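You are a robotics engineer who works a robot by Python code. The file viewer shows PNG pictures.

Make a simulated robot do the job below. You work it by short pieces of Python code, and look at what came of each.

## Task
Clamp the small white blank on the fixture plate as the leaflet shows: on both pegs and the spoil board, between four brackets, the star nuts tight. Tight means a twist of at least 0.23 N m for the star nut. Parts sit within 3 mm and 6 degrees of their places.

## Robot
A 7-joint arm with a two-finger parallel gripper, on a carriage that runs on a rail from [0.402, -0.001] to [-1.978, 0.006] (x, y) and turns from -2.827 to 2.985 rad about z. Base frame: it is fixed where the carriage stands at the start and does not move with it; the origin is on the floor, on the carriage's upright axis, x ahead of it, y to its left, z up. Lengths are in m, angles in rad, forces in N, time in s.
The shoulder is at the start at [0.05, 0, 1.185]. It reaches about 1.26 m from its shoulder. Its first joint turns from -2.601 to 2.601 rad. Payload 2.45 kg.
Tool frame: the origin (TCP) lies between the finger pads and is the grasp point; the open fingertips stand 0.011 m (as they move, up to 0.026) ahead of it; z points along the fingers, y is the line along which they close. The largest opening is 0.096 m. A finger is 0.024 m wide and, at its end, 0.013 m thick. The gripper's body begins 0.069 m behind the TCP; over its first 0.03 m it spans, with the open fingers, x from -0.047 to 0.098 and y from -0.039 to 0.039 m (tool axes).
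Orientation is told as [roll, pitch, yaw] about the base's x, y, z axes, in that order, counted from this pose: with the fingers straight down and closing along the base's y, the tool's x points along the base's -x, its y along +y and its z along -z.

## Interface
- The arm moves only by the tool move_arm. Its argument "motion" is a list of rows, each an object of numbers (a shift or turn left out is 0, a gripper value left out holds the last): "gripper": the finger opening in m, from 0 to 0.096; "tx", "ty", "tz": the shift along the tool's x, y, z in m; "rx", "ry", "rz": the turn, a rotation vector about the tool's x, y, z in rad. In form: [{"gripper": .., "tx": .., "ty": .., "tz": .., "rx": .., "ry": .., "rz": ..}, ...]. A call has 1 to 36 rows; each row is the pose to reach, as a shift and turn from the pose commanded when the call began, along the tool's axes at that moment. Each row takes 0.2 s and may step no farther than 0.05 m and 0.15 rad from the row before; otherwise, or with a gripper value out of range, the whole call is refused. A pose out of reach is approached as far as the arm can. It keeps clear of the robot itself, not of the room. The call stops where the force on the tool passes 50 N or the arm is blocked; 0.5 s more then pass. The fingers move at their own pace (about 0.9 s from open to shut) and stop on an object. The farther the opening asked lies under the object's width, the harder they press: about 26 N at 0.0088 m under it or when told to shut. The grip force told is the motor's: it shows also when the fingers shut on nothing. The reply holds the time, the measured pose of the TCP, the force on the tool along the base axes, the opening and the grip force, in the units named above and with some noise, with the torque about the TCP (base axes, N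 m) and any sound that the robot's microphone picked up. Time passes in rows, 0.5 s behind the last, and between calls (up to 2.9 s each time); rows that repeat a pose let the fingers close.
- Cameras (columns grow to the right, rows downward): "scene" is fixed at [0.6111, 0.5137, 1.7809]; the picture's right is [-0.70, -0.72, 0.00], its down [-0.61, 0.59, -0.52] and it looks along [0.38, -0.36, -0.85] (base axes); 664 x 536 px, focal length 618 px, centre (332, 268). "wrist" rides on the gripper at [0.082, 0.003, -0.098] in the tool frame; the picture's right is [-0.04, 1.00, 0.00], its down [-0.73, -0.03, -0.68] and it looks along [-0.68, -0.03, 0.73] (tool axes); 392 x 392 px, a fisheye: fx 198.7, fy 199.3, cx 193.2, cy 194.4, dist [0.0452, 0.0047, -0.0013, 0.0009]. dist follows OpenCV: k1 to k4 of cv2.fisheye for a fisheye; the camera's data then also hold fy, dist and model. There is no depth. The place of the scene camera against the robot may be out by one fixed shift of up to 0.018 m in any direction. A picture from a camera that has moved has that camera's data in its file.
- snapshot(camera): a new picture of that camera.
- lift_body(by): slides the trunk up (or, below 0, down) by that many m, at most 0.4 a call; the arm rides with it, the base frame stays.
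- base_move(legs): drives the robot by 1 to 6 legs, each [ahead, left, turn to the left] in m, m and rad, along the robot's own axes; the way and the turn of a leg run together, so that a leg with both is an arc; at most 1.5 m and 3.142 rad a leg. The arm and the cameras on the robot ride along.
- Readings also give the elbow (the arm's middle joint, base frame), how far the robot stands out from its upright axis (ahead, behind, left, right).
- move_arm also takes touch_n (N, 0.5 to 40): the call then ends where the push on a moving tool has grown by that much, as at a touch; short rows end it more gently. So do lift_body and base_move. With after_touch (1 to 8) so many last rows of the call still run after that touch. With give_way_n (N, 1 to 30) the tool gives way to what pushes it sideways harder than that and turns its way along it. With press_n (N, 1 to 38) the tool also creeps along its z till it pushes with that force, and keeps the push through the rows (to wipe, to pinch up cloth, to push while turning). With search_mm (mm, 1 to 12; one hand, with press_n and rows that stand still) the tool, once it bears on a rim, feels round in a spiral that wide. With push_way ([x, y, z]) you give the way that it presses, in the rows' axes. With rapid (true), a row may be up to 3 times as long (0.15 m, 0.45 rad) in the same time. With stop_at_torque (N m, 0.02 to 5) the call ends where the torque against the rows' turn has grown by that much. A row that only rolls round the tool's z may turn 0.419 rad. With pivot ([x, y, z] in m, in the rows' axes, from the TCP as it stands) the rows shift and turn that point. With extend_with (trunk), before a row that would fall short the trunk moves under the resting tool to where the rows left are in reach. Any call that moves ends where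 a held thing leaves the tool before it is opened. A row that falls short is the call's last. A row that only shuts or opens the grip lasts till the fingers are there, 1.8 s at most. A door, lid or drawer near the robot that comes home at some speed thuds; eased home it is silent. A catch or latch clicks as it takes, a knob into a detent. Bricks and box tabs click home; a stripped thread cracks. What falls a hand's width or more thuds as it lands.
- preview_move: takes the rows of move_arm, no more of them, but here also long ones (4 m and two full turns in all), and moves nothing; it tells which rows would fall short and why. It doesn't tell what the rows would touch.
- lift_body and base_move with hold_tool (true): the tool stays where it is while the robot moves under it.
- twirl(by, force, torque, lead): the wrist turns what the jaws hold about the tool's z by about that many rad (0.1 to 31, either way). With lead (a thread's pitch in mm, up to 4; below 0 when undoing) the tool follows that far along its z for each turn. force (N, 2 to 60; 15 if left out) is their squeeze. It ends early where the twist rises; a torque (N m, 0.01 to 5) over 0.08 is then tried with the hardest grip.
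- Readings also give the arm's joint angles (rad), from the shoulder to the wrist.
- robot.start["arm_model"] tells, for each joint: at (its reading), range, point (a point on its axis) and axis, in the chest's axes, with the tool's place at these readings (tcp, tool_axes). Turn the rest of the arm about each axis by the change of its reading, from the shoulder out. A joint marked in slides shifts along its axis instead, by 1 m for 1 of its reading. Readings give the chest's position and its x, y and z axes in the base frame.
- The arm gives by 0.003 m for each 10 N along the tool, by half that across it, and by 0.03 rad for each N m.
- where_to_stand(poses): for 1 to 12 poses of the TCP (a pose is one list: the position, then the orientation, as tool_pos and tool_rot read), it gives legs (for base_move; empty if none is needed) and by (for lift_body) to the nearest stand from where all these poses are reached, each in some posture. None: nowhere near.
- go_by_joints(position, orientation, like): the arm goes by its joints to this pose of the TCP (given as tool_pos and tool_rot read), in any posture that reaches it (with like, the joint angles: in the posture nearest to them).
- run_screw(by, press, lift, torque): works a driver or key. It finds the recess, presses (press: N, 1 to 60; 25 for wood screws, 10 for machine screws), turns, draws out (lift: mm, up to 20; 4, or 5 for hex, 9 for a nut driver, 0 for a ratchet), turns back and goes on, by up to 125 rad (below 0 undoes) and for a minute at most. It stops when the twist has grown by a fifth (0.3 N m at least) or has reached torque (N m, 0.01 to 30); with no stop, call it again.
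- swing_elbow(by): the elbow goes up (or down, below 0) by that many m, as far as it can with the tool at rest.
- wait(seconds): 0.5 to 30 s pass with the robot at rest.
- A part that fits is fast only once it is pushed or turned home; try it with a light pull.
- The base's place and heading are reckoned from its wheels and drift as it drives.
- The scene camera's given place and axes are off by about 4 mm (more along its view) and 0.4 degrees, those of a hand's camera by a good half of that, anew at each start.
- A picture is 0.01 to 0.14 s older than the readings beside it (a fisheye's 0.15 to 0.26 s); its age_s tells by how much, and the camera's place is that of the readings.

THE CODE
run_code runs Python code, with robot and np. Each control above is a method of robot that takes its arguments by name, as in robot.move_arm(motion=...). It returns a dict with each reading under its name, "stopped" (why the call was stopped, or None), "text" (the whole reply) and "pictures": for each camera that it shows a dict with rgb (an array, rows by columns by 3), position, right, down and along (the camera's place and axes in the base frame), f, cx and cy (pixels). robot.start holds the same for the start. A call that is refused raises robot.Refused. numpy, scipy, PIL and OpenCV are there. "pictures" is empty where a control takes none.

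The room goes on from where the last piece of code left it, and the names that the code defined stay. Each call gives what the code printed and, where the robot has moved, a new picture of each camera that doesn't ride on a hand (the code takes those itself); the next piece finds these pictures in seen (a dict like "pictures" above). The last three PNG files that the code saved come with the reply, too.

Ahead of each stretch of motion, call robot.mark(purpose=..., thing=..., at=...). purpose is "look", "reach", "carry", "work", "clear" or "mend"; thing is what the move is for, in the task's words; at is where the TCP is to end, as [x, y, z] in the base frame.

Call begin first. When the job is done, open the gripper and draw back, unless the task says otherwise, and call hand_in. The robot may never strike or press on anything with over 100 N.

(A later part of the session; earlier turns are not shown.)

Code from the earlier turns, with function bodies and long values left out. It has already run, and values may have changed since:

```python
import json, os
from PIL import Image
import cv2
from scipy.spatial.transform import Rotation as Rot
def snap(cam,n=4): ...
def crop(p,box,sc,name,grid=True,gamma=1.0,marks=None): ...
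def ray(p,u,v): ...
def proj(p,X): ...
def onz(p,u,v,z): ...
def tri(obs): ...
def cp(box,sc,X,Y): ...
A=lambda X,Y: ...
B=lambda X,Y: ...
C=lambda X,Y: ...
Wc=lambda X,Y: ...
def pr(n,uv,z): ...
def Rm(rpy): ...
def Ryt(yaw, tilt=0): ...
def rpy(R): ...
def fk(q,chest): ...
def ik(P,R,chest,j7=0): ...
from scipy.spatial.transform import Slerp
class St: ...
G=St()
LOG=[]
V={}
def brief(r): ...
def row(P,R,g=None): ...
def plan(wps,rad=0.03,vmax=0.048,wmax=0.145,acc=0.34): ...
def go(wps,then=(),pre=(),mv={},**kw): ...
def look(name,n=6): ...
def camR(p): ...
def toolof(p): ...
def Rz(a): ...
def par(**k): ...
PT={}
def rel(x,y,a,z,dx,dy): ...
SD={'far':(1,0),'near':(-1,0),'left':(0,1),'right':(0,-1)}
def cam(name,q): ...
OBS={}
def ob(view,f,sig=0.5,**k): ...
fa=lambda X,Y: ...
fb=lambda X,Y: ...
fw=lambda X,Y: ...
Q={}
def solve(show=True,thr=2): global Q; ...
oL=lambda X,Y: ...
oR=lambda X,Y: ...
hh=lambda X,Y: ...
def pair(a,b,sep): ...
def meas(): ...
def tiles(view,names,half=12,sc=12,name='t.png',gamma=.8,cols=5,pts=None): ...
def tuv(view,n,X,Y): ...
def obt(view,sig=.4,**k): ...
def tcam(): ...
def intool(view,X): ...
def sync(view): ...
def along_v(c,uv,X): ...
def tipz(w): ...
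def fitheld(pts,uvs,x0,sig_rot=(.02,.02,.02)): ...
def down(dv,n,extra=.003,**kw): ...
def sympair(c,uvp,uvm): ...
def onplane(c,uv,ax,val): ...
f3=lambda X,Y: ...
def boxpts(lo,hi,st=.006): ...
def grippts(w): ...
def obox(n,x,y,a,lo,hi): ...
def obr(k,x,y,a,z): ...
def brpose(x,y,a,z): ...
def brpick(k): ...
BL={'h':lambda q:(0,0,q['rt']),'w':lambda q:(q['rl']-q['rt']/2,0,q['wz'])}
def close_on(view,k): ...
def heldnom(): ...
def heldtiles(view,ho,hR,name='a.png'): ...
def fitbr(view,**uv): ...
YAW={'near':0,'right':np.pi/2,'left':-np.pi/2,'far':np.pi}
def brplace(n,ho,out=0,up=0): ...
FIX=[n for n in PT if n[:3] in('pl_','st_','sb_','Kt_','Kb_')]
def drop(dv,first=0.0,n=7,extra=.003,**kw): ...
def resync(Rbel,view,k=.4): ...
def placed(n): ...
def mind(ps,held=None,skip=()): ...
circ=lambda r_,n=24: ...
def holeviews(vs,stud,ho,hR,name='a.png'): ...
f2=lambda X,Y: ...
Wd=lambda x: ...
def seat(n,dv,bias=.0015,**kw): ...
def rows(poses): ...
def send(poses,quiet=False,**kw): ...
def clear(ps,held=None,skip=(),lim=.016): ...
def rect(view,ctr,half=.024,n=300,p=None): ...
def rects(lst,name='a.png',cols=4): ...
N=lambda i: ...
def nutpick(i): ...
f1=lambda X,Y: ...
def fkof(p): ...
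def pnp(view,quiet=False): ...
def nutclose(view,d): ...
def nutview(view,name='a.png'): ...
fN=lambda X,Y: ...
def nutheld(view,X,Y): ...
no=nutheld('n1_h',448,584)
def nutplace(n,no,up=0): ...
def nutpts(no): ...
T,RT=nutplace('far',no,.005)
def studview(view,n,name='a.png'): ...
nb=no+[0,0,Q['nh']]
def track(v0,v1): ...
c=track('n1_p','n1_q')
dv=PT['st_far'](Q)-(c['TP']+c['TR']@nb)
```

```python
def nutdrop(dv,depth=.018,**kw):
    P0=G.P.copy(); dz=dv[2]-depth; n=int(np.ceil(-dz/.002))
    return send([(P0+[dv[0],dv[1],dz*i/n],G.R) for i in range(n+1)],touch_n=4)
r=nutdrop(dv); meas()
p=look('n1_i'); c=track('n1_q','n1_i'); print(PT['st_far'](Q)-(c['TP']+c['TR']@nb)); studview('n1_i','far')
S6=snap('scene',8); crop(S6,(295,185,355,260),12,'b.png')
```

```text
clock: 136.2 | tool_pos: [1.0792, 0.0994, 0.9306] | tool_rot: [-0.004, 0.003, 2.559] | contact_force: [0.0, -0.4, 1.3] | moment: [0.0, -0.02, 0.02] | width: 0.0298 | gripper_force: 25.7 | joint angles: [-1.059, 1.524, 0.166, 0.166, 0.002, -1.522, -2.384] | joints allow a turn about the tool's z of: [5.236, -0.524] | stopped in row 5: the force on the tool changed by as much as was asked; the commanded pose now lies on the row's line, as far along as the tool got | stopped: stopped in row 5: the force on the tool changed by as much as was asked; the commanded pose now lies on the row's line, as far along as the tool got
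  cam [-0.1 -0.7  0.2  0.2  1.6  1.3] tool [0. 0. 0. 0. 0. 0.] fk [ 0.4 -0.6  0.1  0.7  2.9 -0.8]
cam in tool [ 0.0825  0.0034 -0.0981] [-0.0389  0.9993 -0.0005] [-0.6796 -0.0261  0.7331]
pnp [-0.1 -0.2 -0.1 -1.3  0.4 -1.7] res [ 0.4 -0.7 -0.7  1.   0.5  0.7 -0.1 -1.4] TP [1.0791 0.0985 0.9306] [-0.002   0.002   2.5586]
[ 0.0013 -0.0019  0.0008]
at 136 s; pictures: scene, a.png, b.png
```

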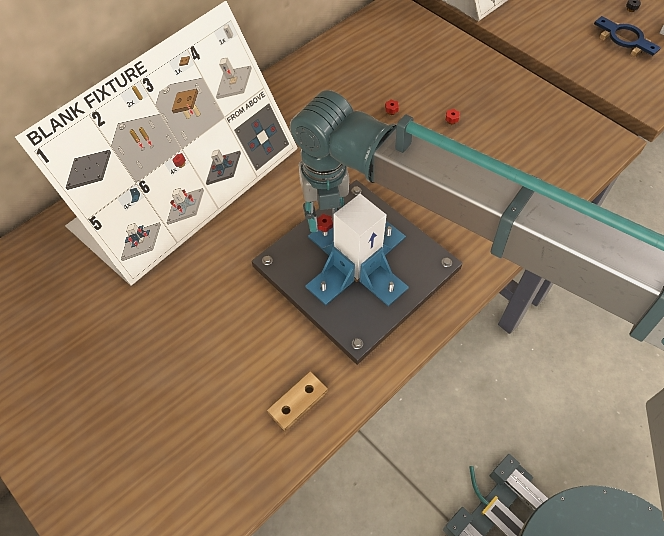

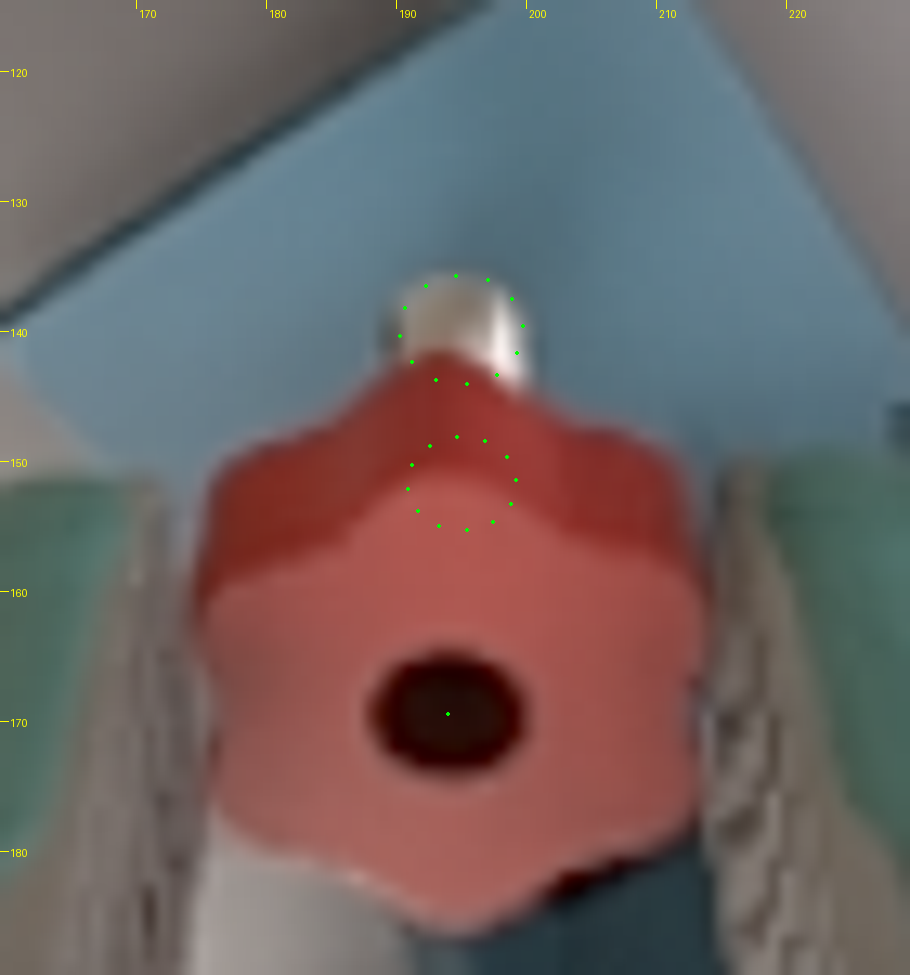

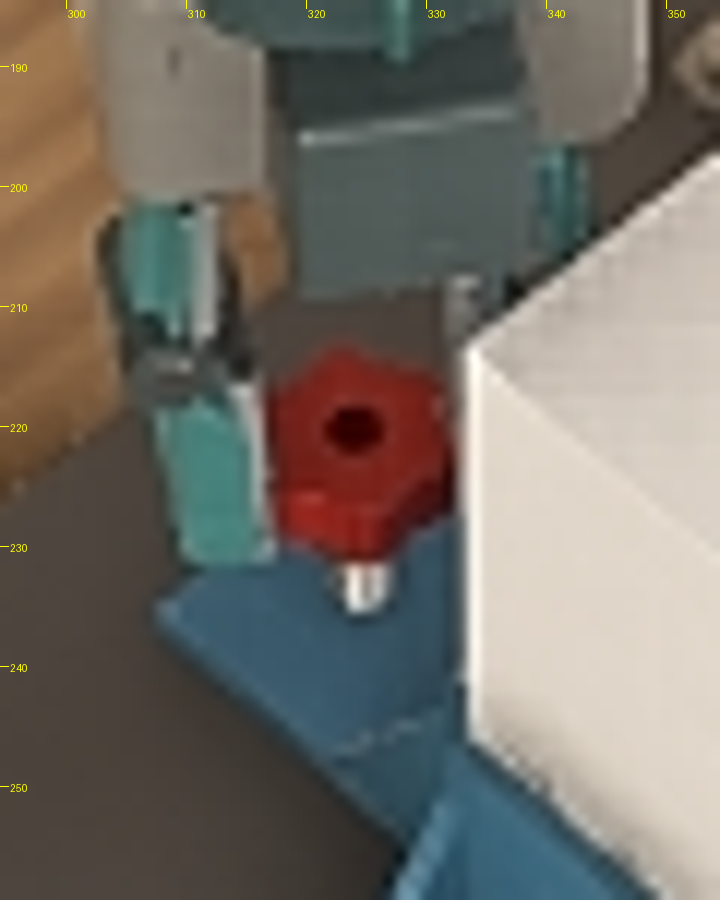

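```python
G.P=c['TP'].copy(); G.R=RT.copy()
dv=PT['st_far'](Q)-(c['TP']+c['TR']@nb); dv[2]=0
robot.mark(purpose='work',thing='first star nut',at=(G.P+dv).tolist())
r=send([(G.P+dv*k,G.R) for k in(.5,1,1,1)],press_n=4); meas()
p=look('n1_j'); c=track('n1_p','n1_j'); print(PT['st_far'](Q)-(c['TP']+c['TR']@nb)); studview('n1_j','far')
```

```text
clock: 137.2 | tool_pos: [1.0812, 0.0976, 0.93] | tool_rot: [-0.004, 0.003, 2.561] | contact_force: [1.1, -0.9, 0.4] | mean force: [0.03, -0.07, 0.43] | moment: [0.0, 0.01, 0.0] | width: 0.0298 | gripper_force: 25.6 | joint angles: [-1.058, 1.522, 0.166, 0.168, 0.002, -1.518, -2.386] | joints allow a turn about the tool's z of: [5.411, -0.524] | stopped: None
  cam [-1.3 -0.9 -0.5 -1.6  1.8 -1.1] tool [0. 0. 0. 0. 0. 0.] fk [ 0.8  0.9 -0.9  1.   0.9 -1.9]
cam in tool [ 0.0815  0.0043 -0.0975] [-0.0412  0.9991 -0.002 ] [-0.679  -0.0266  0.7337]
pnp [ 0.9  0.6 -1.  -0.6  0.3 -0.6] res [ 0.9 -0.7 -0.8  0.2 -1.3  1.2  0.5 -0.1  0.7 -1.7] TP [1.0809 0.0972 0.9285] [-0.001   0.0025  2.5594]
[-0.0005 -0.0006  0.0029]
at 137 s; pictures: scene, a.png
```

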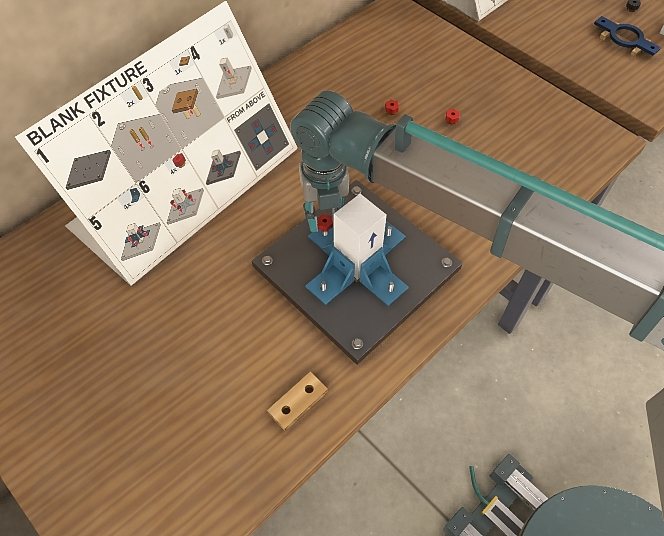

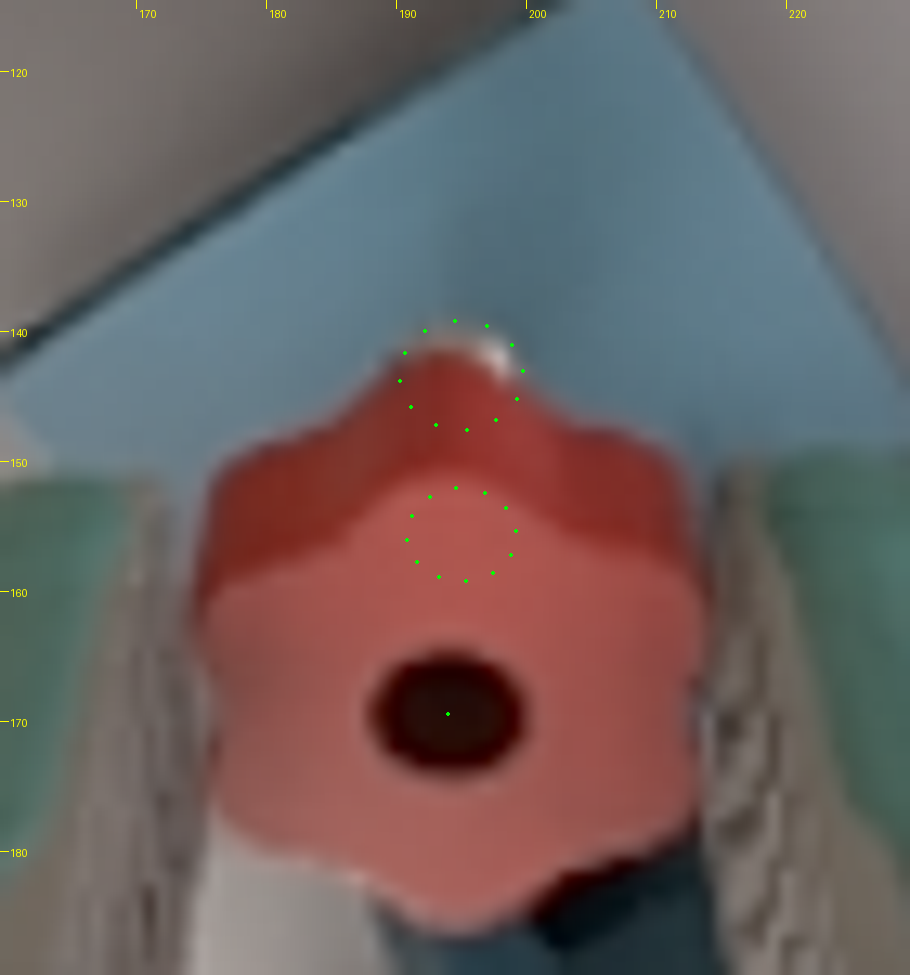

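```python
G.P=c['TP'].copy(); G.R=RT.copy()
r=nutdrop(np.zeros(3),depth=.018); meas()
p=look('n1_k'); c=track('n1_p','n1_k'); print(PT['st_far'](Q)-(c['TP']+c['TR']@nb)); studview('n1_k','far')
```

```text
clock: 139.6 | tool_pos: [1.0807, 0.0974, 0.9186] | tool_rot: [-0.004, 0.001, 2.561] | contact_force: [-0.1, 0.0, 0.1] | moment: [0.13, -0.12, 0.0] | width: 0.0298 | gripper_force: 26.1 | joint angles: [-1.058, 1.506, 0.166, 0.168, 0.003, -1.504, -2.388] | joints allow a turn about the tool's z of: [5.411, -0.524] | stopped in row 10: the force on the tool changed by as much as was asked; the commanded pose now lies on the row's line, as far along as the tool got | stopped: stopped in row 10: the force on the tool changed by as much as was asked; the commanded pose now lies on the row's line, as far along as the tool got
  cam [-1.5 -0.1 -0.6 -1.2  2.8 -0.9] tool [0. 0. 0. 0. 0. 0.] fk [ 0.2  1.  -2.3  0.5  1.4  0. ]
cam in tool [ 0.0809  0.0038 -0.0972] [-0.0411  0.9992 -0.0023] [-0.6797 -0.0263  0.733 ]
pnp [ 1.2 -0.  -0.8 -0.5 -0.1 -1.4] res [ 0.1 -0.1 -2.1  2.   0.3 -0.6  0.5 -1.6] TP [1.0803 0.0973 0.9171] [-0.0011 -0.0003  2.5586]
[ 0.0001 -0.0007  0.0143]
at 140 s; pictures: scene, a.png
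```

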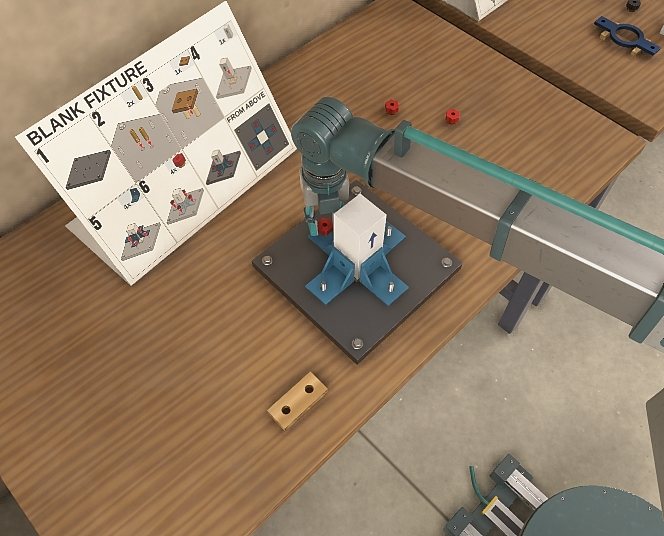

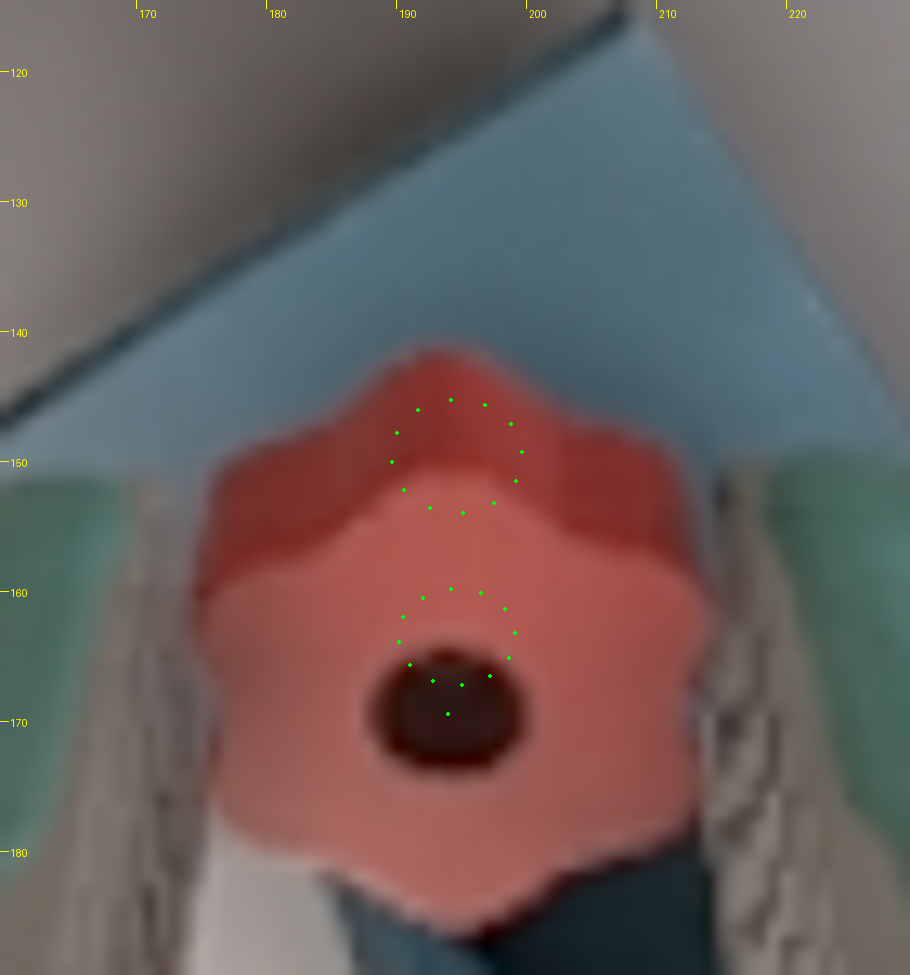

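```python
G.P=c['TP'].copy(); G.R=RT.copy()
def stroke(n,ang,lead=.00125,steps=4,**kw):
    ax=PT['st_'+n](Q).copy(); ax[2]=G.P[2]; P0=G.P.copy(); R0_=G.R.copy(); ps=[]
    for i in range(1,steps+1):
        a=ang*i/steps; ps.append((ax+Rz(-a)@(P0-ax)-[0,0,lead*a/2/np.pi],R0_@Rz(a)))
    return send(ps,**kw)
robot.mark(purpose='work',thing='first star nut',at=(PT['sm_far'](Q)+[0,0,.036]).tolist())
r=stroke('far',1.57,stop_at_torque=.15); meas()
p=look('n1_l'); c=pnp('n1_l'); crop(p,(0,0,392,392),3,'w.png',marks=proj(c,[PT[n](Q) for n in FIX]))
```

```text
clock: 141.0 | tool_pos: [1.0825, 0.0982, 0.9177] | tool_rot: [-0.002, 0.005, 0.996] | contact_force: [-0.8, 2.0, -0.1] | moment: [0.0, -0.16, 0.03] | width: 0.0298 | gripper_force: 25.8 | joint angles: [-1.059, 1.506, 0.168, 0.169, -0.005, -1.51, -0.819] | joints allow a turn about the tool's z of: [3.84, -2.094] | stopped: None
  cam [ 0.2  0.4  0.3 -6.4  0.7  5.2] tool [-0.   0.7  0.9 -5.3  1.1  5.3] fk [ 0.3  0.5 -0.6 -5.7  3.   2.9]
cam in tool [ 0.082   0.0028 -0.0975] [-0.0404  0.9992  0.0012] [-0.678  -0.0282  0.7346]
pnp [-0.2 -0.3  0.2  0.   0.   0. ] res [] TP [1.0825 0.0977 0.9173] [-0.0029  0.0057  0.9959]
at 141 s; pictures: scene, w.png
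```

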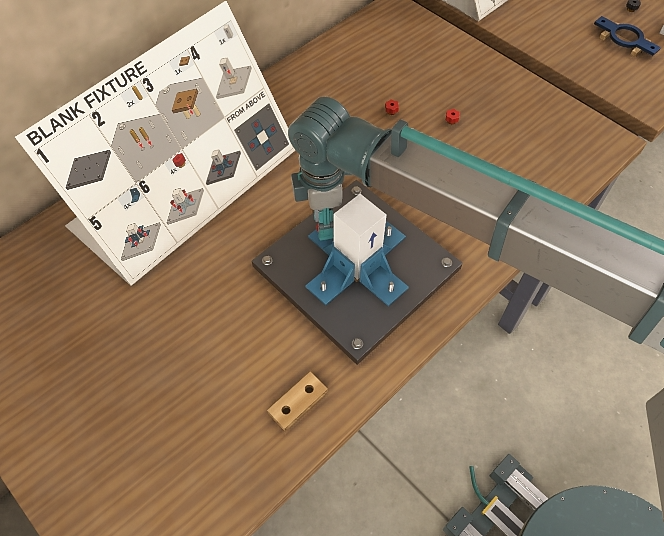

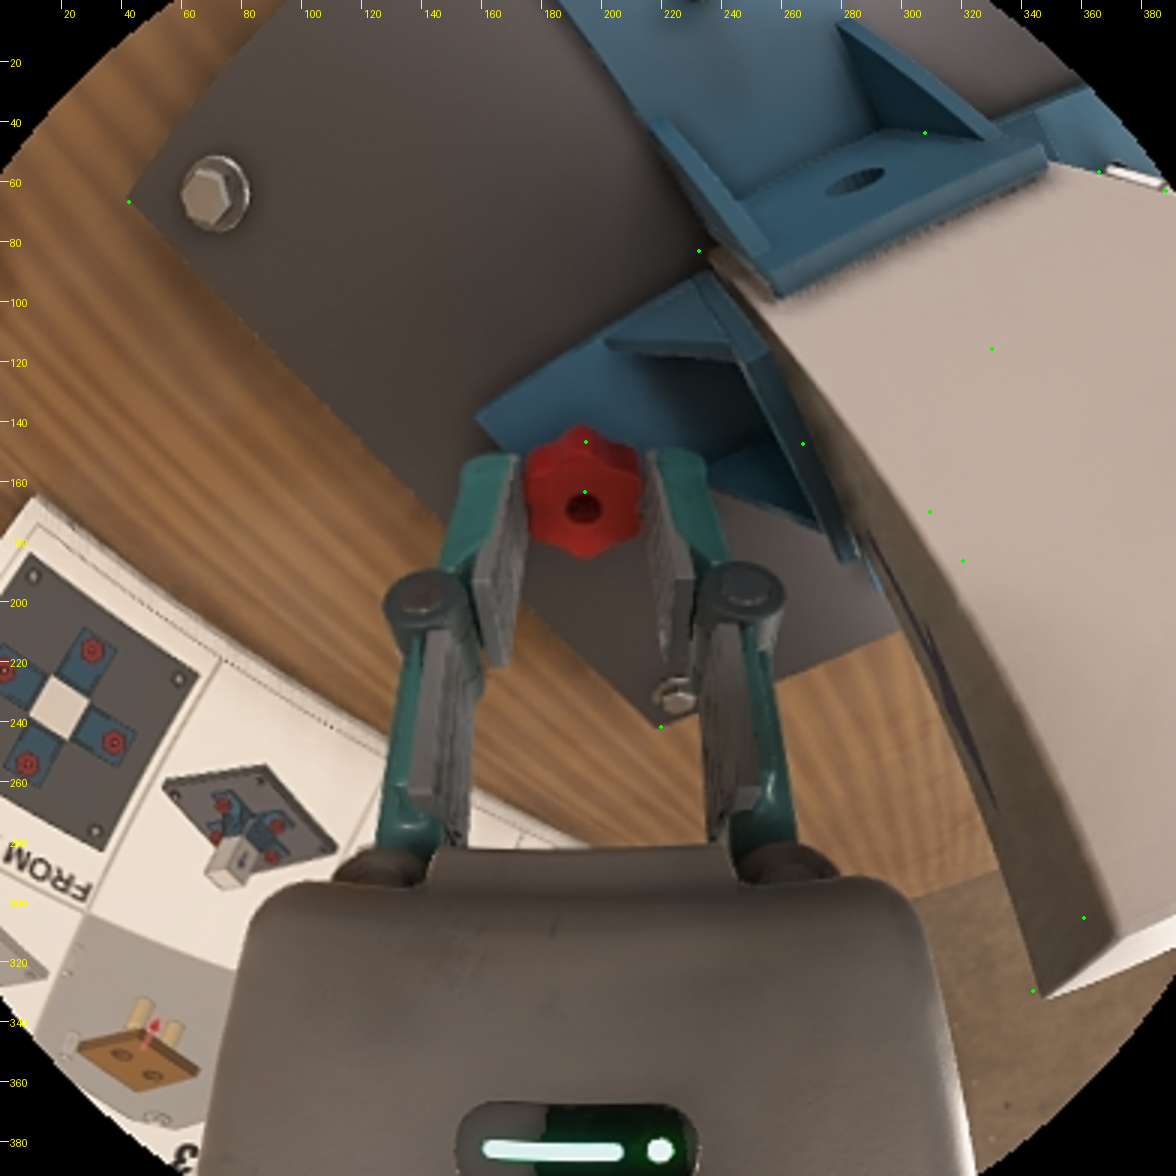

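```python
def backswing(n,dxy,R1,steps=4,w=.038,dz=0):
    P0=G.P.copy(); sl=Slerp([0,1],Rot.from_matrix([G.R,R1])); d=np.array([dxy[0],dxy[1],dz])
    return send([(P0,G.R,w)]+[(P0+d*i/steps,sl(i/steps).as_matrix(),w) for i in range(1,steps+1)])
r=backswing('far',PT['st_far'](Q)-c['TP'],RT); meas()
p=look('n1_m'); c=track('n1_k','n1_m'); print(intool('n1_m',PT['st_far'](Q))); studview('n1_m','far')
assert np.linalg.norm(intool('n1_m',PT['st_far'](Q))[:2])<.0015
r=robot.twirl(by=1.7,lead=1.25,torque=0.33); G.last=r; LOG.append((G.P,G.R,r)); brief(r)
p=look('n1_n'); c=pnp('n1_n'); studview('n1_n','far','b.png')
```

```text
clock: 143.0 | tool_pos: [1.0818, 0.097, 0.9174] | tool_rot: [-0.001, 0.004, 2.559] | contact_force: [-0.7, 0.2, -0.9] | moment: [0.02, -0.03, 0.01] | width: 0.0376 | gripper_force: 0.0 | joint angles: [-1.058, 1.508, 0.166, 0.168, -0.002, -1.504, -2.386] | joints allow a turn about the tool's z of: [5.411, -0.524] | stopped: None
  cam [-1.7 -0.5  1.  -1.1 -3.1 -0. ] tool [ 0.2  0.8  0.6 -1.4 -3.9 -1.7] fk [ 0.1  1.3  1.2 -1.2 -4.4 -1.3]
cam in tool [ 0.0812  0.005  -0.0984] [-0.0386  0.9993  0.    ] [-0.6792 -0.0261  0.7335]
pnp [  2.    1.2  -0.2  -1.    0.2 -13.3] res [-0.8 -1.  -1.4  3.4  0.3  0.2 -0.3 -1.9] TP [1.0819 0.0969 0.9177] [0.0001 0.0035 2.5474]
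[0.     0.0007 0.0225]
clock: 148.0 | tool_pos: [1.0822, 0.0972, 0.9171] | tool_rot: [-0.002, 0.003, 0.864] | contact_force: [0.5, -0.8, 0.9] | mean force: [0.38, -0.15, 0.09] | moment: [-0.01, 0.05, -0.02] | width: 0.0444 | gripper_force: 0.1 | joint angles: [-1.058, 1.506, 0.168, 0.169, -0.003, -1.51, -0.689] | fingers rolled: 1.693 | strokes: 2 | stopped: None
cam in tool [ 0.0821  0.0033 -0.0982] [-0.0416  0.9992 -0.001 ] [-0.6792 -0.0275  0.7334]
pnp [ 0.3 -0.5 -0.2  0.   0.   0. ] res [] TP [1.0822 0.097  0.9171] [-0.0007  0.002   0.8626]
at 148 s; pictures: scene, a.png, b.png
```

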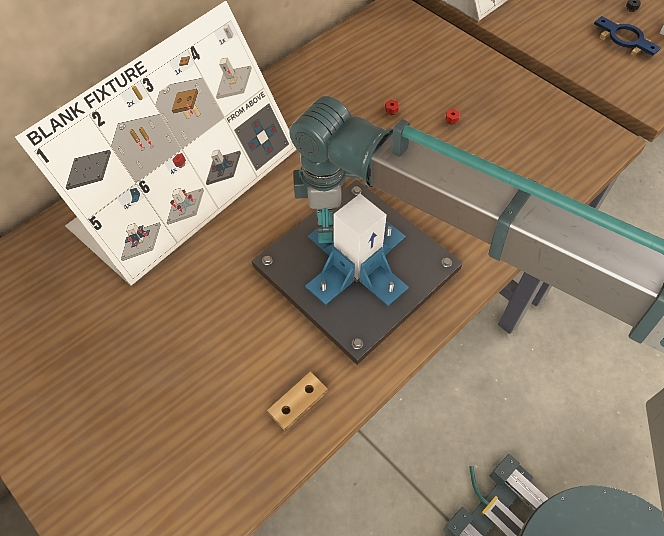

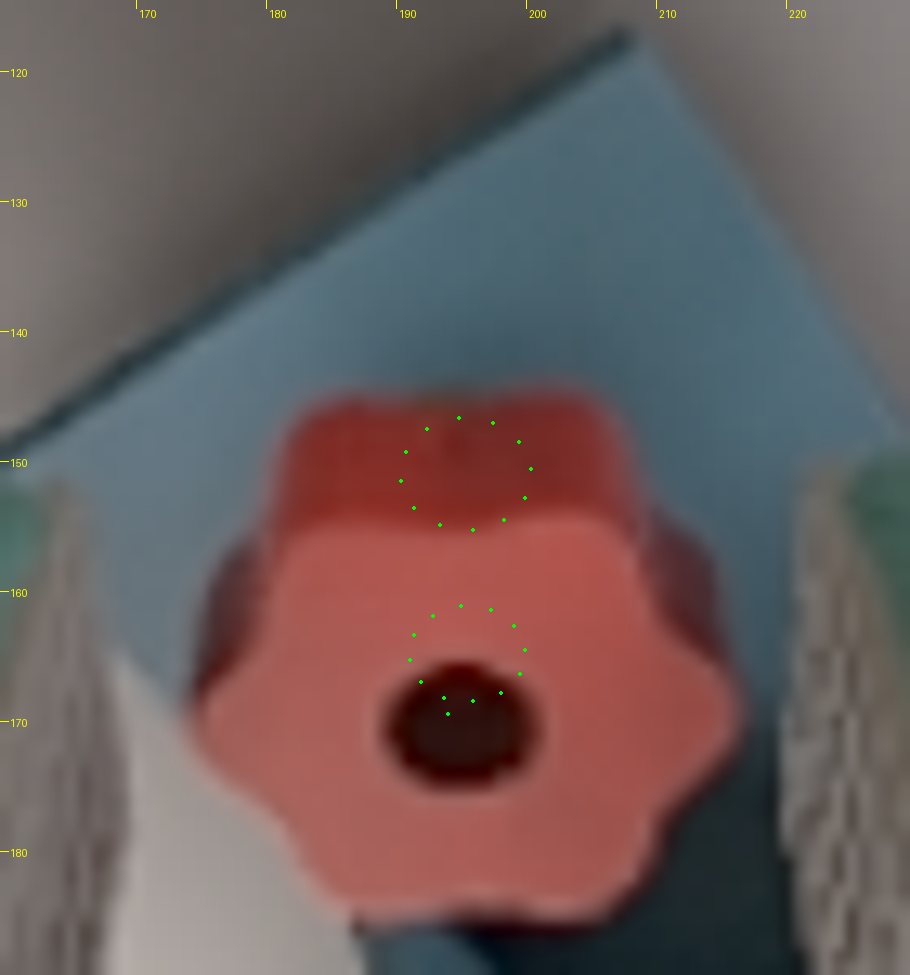

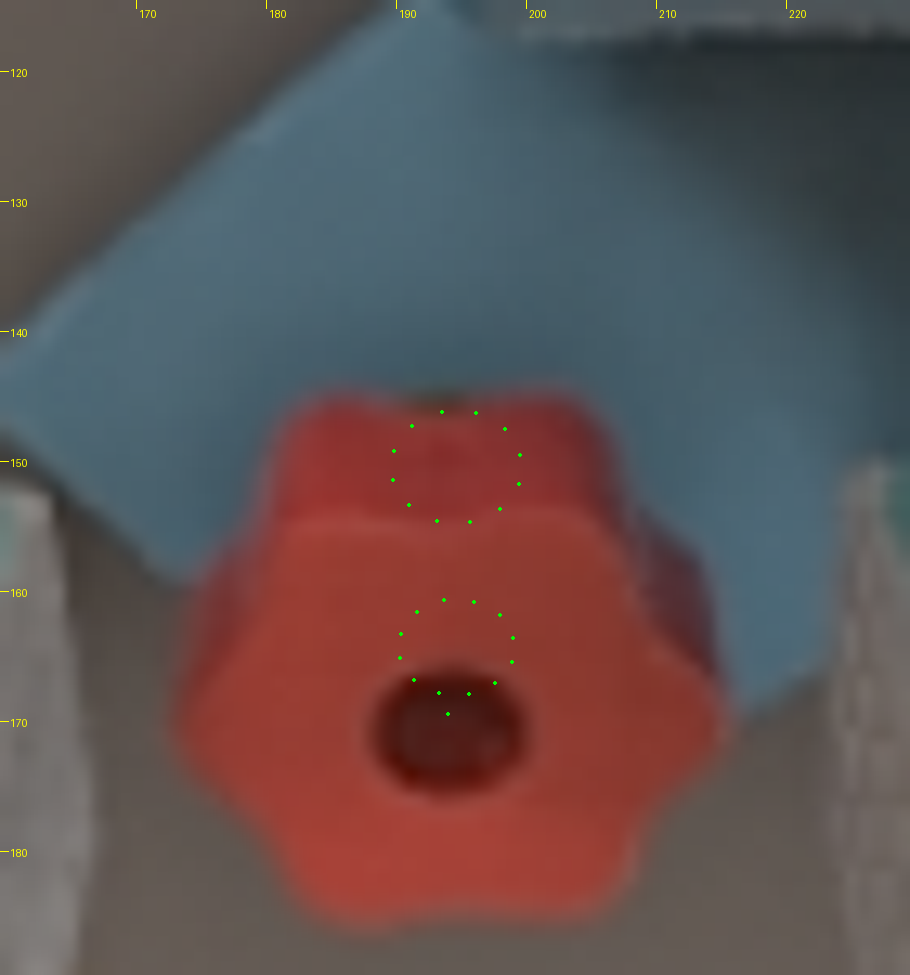

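```python
ANG=1.672
def cycles(k,R_start,lead=.00125,grip=.026,first_open=True,dxy=(0,0),dz=0,tq=.12,from_start=False):
    P=G.P.copy(); R=G.R.copy(); ps=[]
    for j in range(k):
        if not(from_start and j==0):
            if j>0 or first_open: ps.append((P.copy(),R,.037))
            sl=Slerp([0,1],Rot.from_matrix([R,R_start])); a=Rot.from_matrix(R.T@R_start).magnitude(); m=max(1,int(np.ceil(a/.4185))); d=np.array([*dxy,dz]) if j==0 else np.zeros(3)
            ps+=[(P+d*i/m,sl(i/m).as_matrix(),.037) for i in range(1,m+1)]; P=P+d
        ps.append((P.copy(),R_start,grip))
        for i in range(1,5): ps.append((P-[0,0,lead*ANG*i/4/2/np.pi],R_start@Rz(ANG*i/4),grip))
        P=ps[-1][0].copy(); R=ps[-1][1]
    return ps,send(ps,stop_at_torque=tq)
G.R=RT@Rz(1.7); G.P=G.P-[0,0,.00034]; G.g=.0444
ps,r=cycles(3,RT,first_open=False); meas()
def nuttop(view,X,Y,n):
    c=cam(view,Q); t=along_v(c,cp((160,115),13,X,Y),PT['st_'+n](Q)); print('nut top over bracket',t-PT['sm_'+n](Q)); return t
nuttop('n1_k',448,713,'far');nuttop('n1_m',461,727,'far');nuttop('n1_n',449,733,'far')
p=look('n1_o'); c=pnp('n1_o'); studview('n1_o','far')
```

```text
clock: 157.2 | tool_pos: [1.0814, 0.0967, 0.9174] | tool_rot: [-0.004, -0.004, 0.888] | contact_force: [2.0, 2.0, 0.0] | moment: [0.09, 0.01, 0.0] | width: 0.0296 | gripper_force: 6.9 | joint angles: [-1.058, 1.506, 0.168, 0.168, 0.0, -1.501, -0.716] | joints allow a turn about the tool's z of: [3.665, -2.269] | stopped: None
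  cam [ 0.6  1.2  1.5  1.8 -5.  -0.9] tool [-0.2  0.5  1.9  0.6 -5.6 -0.7] fk [ 2.3  2.4  0.5  0.7 -4.8  0.6]
nut top over bracket [0.0003 0.0004 0.0267]
nut top over bracket [0.0002 0.0003 0.0264]
nut top over bracket [ 0.0003 -0.0003  0.0275]
cam in tool [ 0.081   0.0027 -0.0975] [-0.0404  0.9992 -0.0009] [-0.6789 -0.0267  0.7336]
pnp [ 0.  -0.3  0.1  0.   0.   0. ] res [] TP [1.0822 0.0971 0.9171] [-0.0027 -0.0046  0.8878]
at 157 s; pictures: scene, a.png
```

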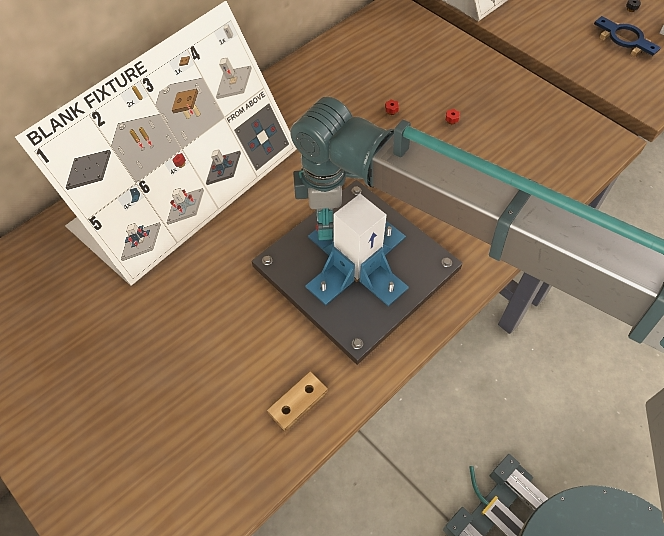

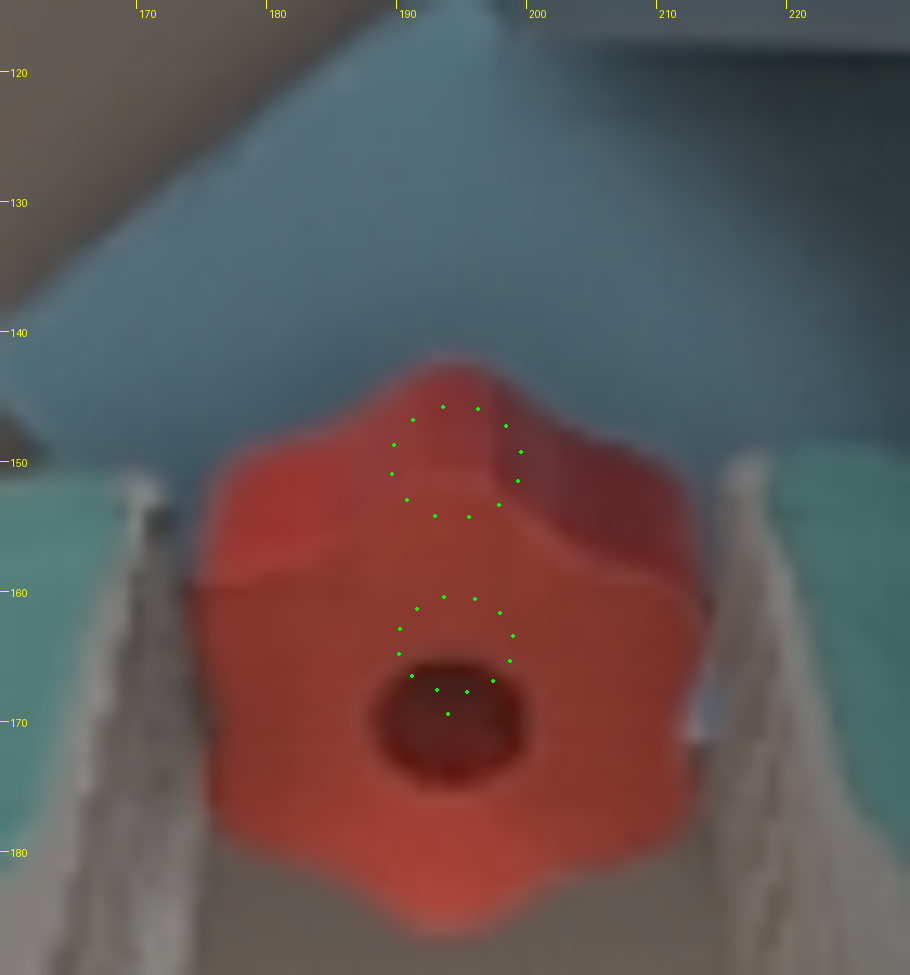

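```python
for n in SD:
    for k,f in BL.items(): PT[n+'_'+k]=lambda q,n=n,f=f:rel(*PT['sb_'+n](q)[:2],YAW[n]+q['pa'],q['pz']+f(q)[2],*f(q)[:2])
    PT['nut_'+n]=lambda q,n=n:PT['sm_'+n](q)+[0,0,.024]
def multi(views,names,name='t.png',**kw):
    ims=[]
    for v in views: tiles(v,names,cols=len(names),name='/tmp/_t.png',**kw); ims.append(np.array(Image.open('/tmp/_t.png')))
    os.remove('/tmp/_t.png'); Image.fromarray(np.vstack(ims)).save(name)
multi(['n1_l','n1_n','n1_o'],['pl_pm','pl_pp','far_fp','far_gp','nut_far'],gamma=.7)
```

```text
at 157 s; pictures: t.png
```

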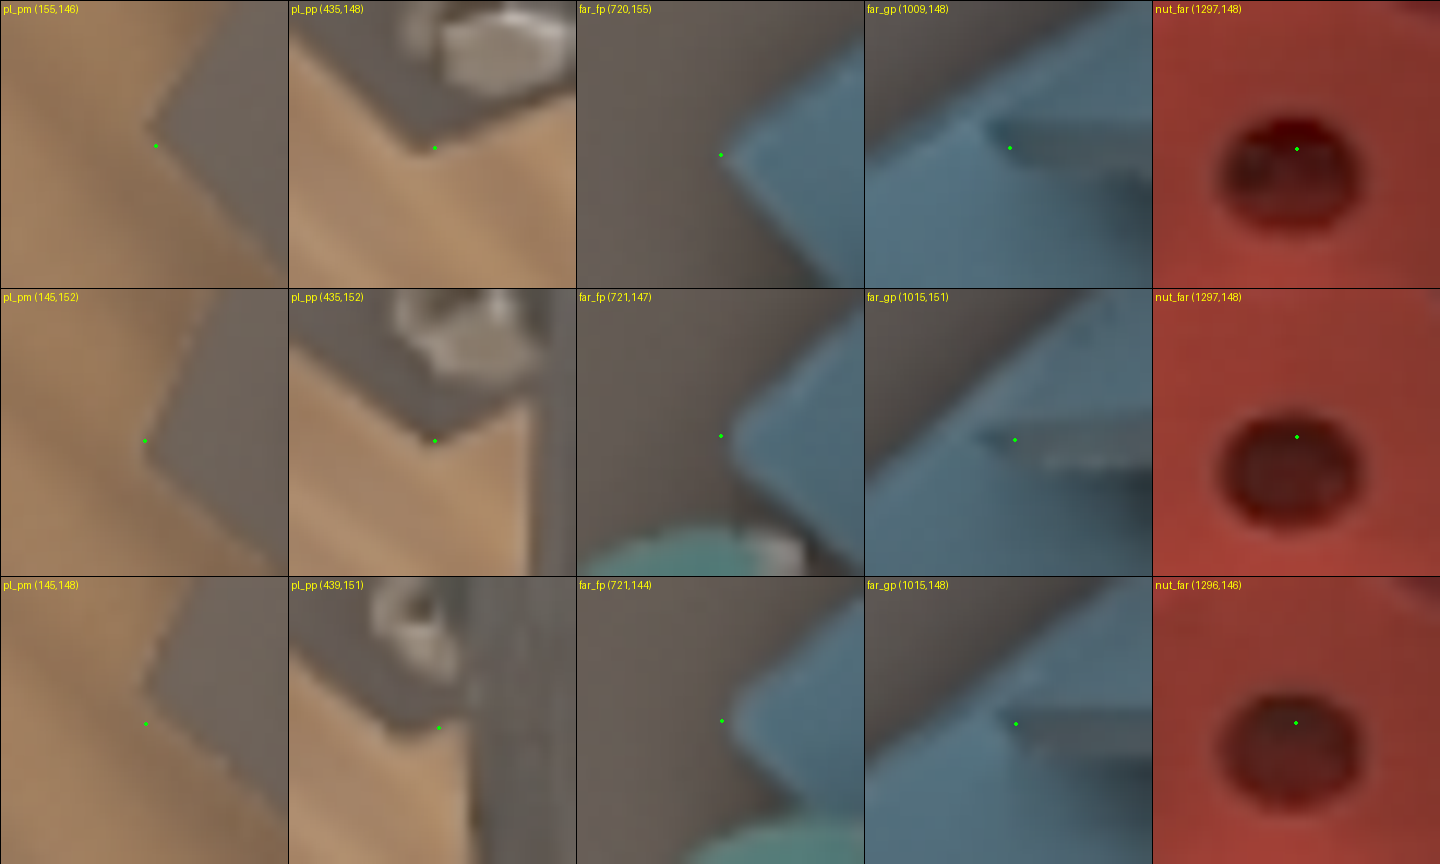

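```python
def cyc(k,R_start,lead=.00125,grip=.026,first_open=True,d=(0,0,0),from_start=False):
    P=G.P.copy(); R=G.R.copy(); ps=[]
    for j in range(k):
        if not(from_start and j==0):
            if j>0 or first_open: ps.append((P.copy(),R,.037))
            sl=Slerp([0,1],Rot.from_matrix([R,R_start])); a=Rot.from_matrix(R.T@R_start).magnitude(); m=max(1,int(np.ceil(a/.4185))); dd=np.array(d) if j==0 else np.zeros(3)
            ps+=[(P+dd*i/m,sl(i/m).as_matrix(),.037) for i in range(1,m+1)]; P=P+dd
        if not(from_start and j==0 and G.g<=grip): ps.append((P.copy(),R_start,grip))
        for i in range(1,5): ps.append((P-[0,0,lead*ANG*i/4/2/np.pi],R_start@Rz(ANG*i/4),grip))
        P=ps[-1][0].copy(); R=ps[-1][1]
    return ps
ps=cyc(2,RT,lead=0,grip=.021)
r=send(ps,press_n=5,stop_at_torque=.12); meas()
if not r['stopped']: G.R=ps[-1][1]
p=look('n1_r'); c=pnp('n1_r'); multi(['n1_o','n1_r'],['pl_pm','pl_pp','far_fp','far_gp','nut_far'],gamma=.7); studview('n1_r','far')
```

```text
clock: 165.1 | tool_pos: [1.0813, 0.0952, 0.917] | tool_rot: [-0.001, -0.003, 0.895] | contact_force: [0.6, 0.2, 3.8] | moment: [0.05, 0.04, 0.02] | width: 0.0292 | gripper_force: 20.0 | joint angles: [-1.056, 1.506, 0.168, 0.168, 0.0, -1.504, -0.723] | joints allow a turn about the tool's z of: [3.665, -2.269] | stopped: None
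  cam [-0.7  1.1  0.  -1.9  0.5 -0.7] tool [0. 0. 0. 0. 0. 0.] fk [ 1.8  1.5 -0.5 -1.4  0.3 -0.7]
cam in tool [ 0.0814  0.0044 -0.0981] [-0.0409  0.9992  0.0011] [-0.6773 -0.0286  0.7353]
pnp [ 0.9 -0.8  0.1  0.   0.   0. ] res [] TP [1.0815 0.0955 0.9171] [-0.0018 -0.0012  0.8943]
at 165 s; pictures: scene, t.png, a.png
```

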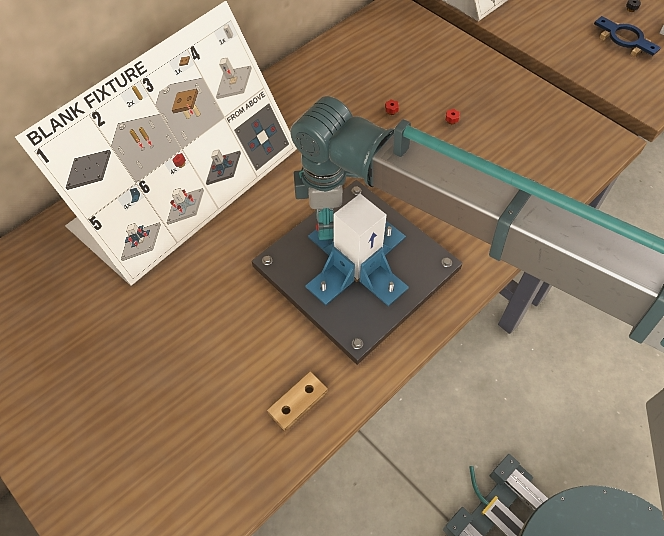

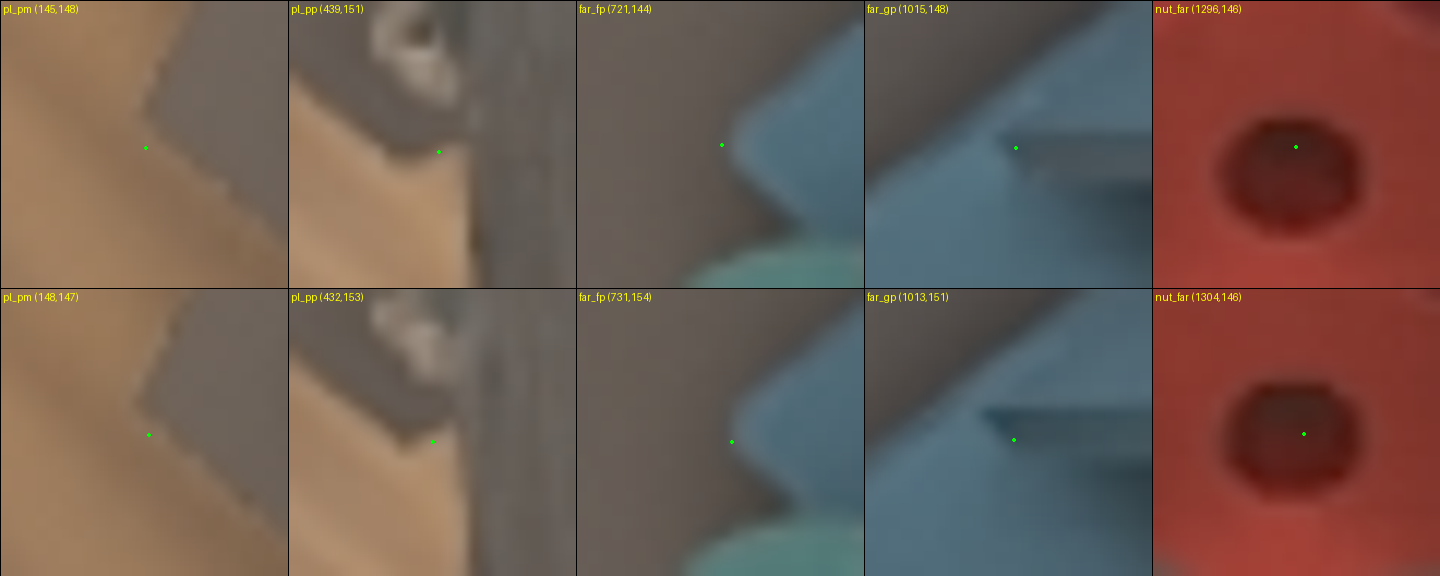

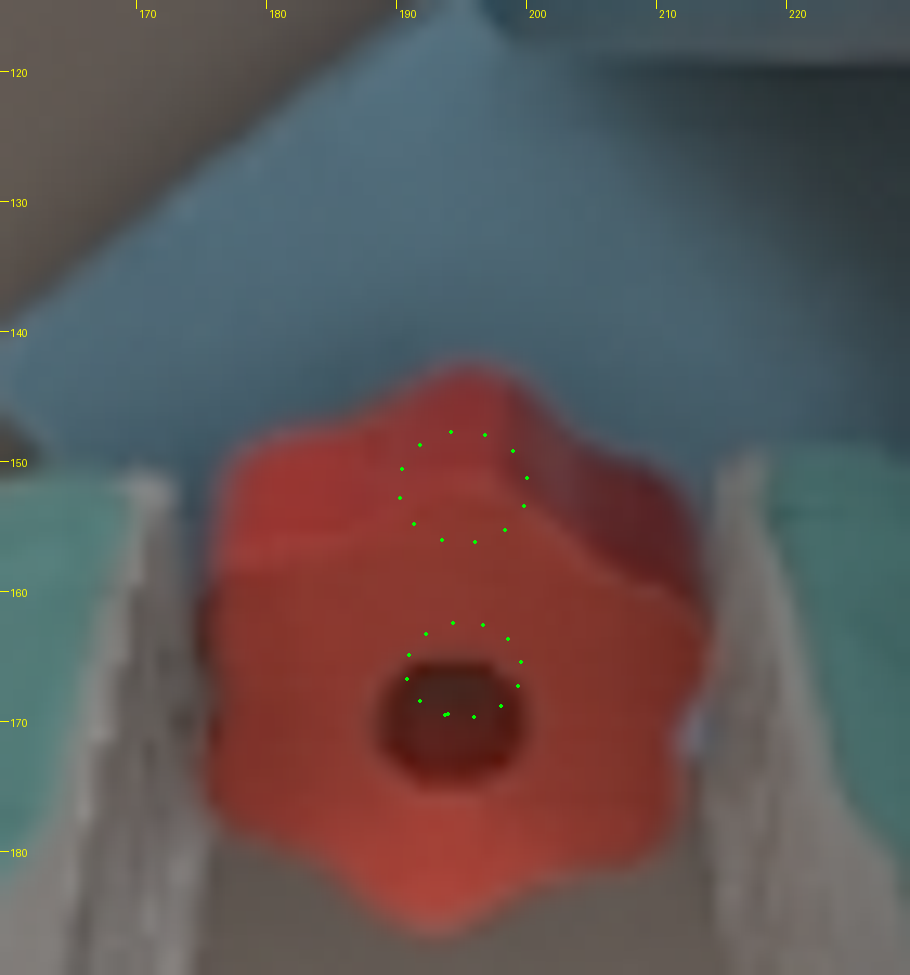

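```python
ps=cyc(3,RT,grip=.023)
r=send(ps,press_n=4,stop_at_torque=.12); meas()
if not r['stopped']: G.R=ps[-1][1]
p=look('n1_s'); c=pnp('n1_s'); multi(['n1_o','n1_r','n1_s'],['pl_pm','pl_pp','far_fp','far_gp','nut_far'],gamma=.55)
```

```text
clock: 176.6 | tool_pos: [1.0814, 0.0967, 0.9143] | tool_rot: [-0.002, 0.001, 0.887] | contact_force: [0.3, -0.4, 2.1] | moment: [0.04, 0.0, 0.03] | width: 0.0292 | gripper_force: 15.5 | joint angles: [-1.058, 1.503, 0.168, 0.168, -0.003, -1.503, -0.714] | joints allow a turn about the tool's z of: [3.665, -2.269] | stopped: None
  cam [ 0.1  0.3 -0.  -1.8  0.8 -0.3] tool [0. 0. 0. 0. 0. 0.] fk [ 1.   0.7 -0.4 -0.9  0.1  0.4]
cam in tool [ 0.0816  0.0032 -0.0981] [-0.0405  0.9991  0.0009] [-0.6772 -0.028   0.7353]
pnp [ 0.2 -0.4  0.1  0.   0.   0. ] res [] TP [1.0816 0.0966 0.9144] [-0.0025  0.0029  0.8867]
at 177 s; pictures: scene, t.png
```

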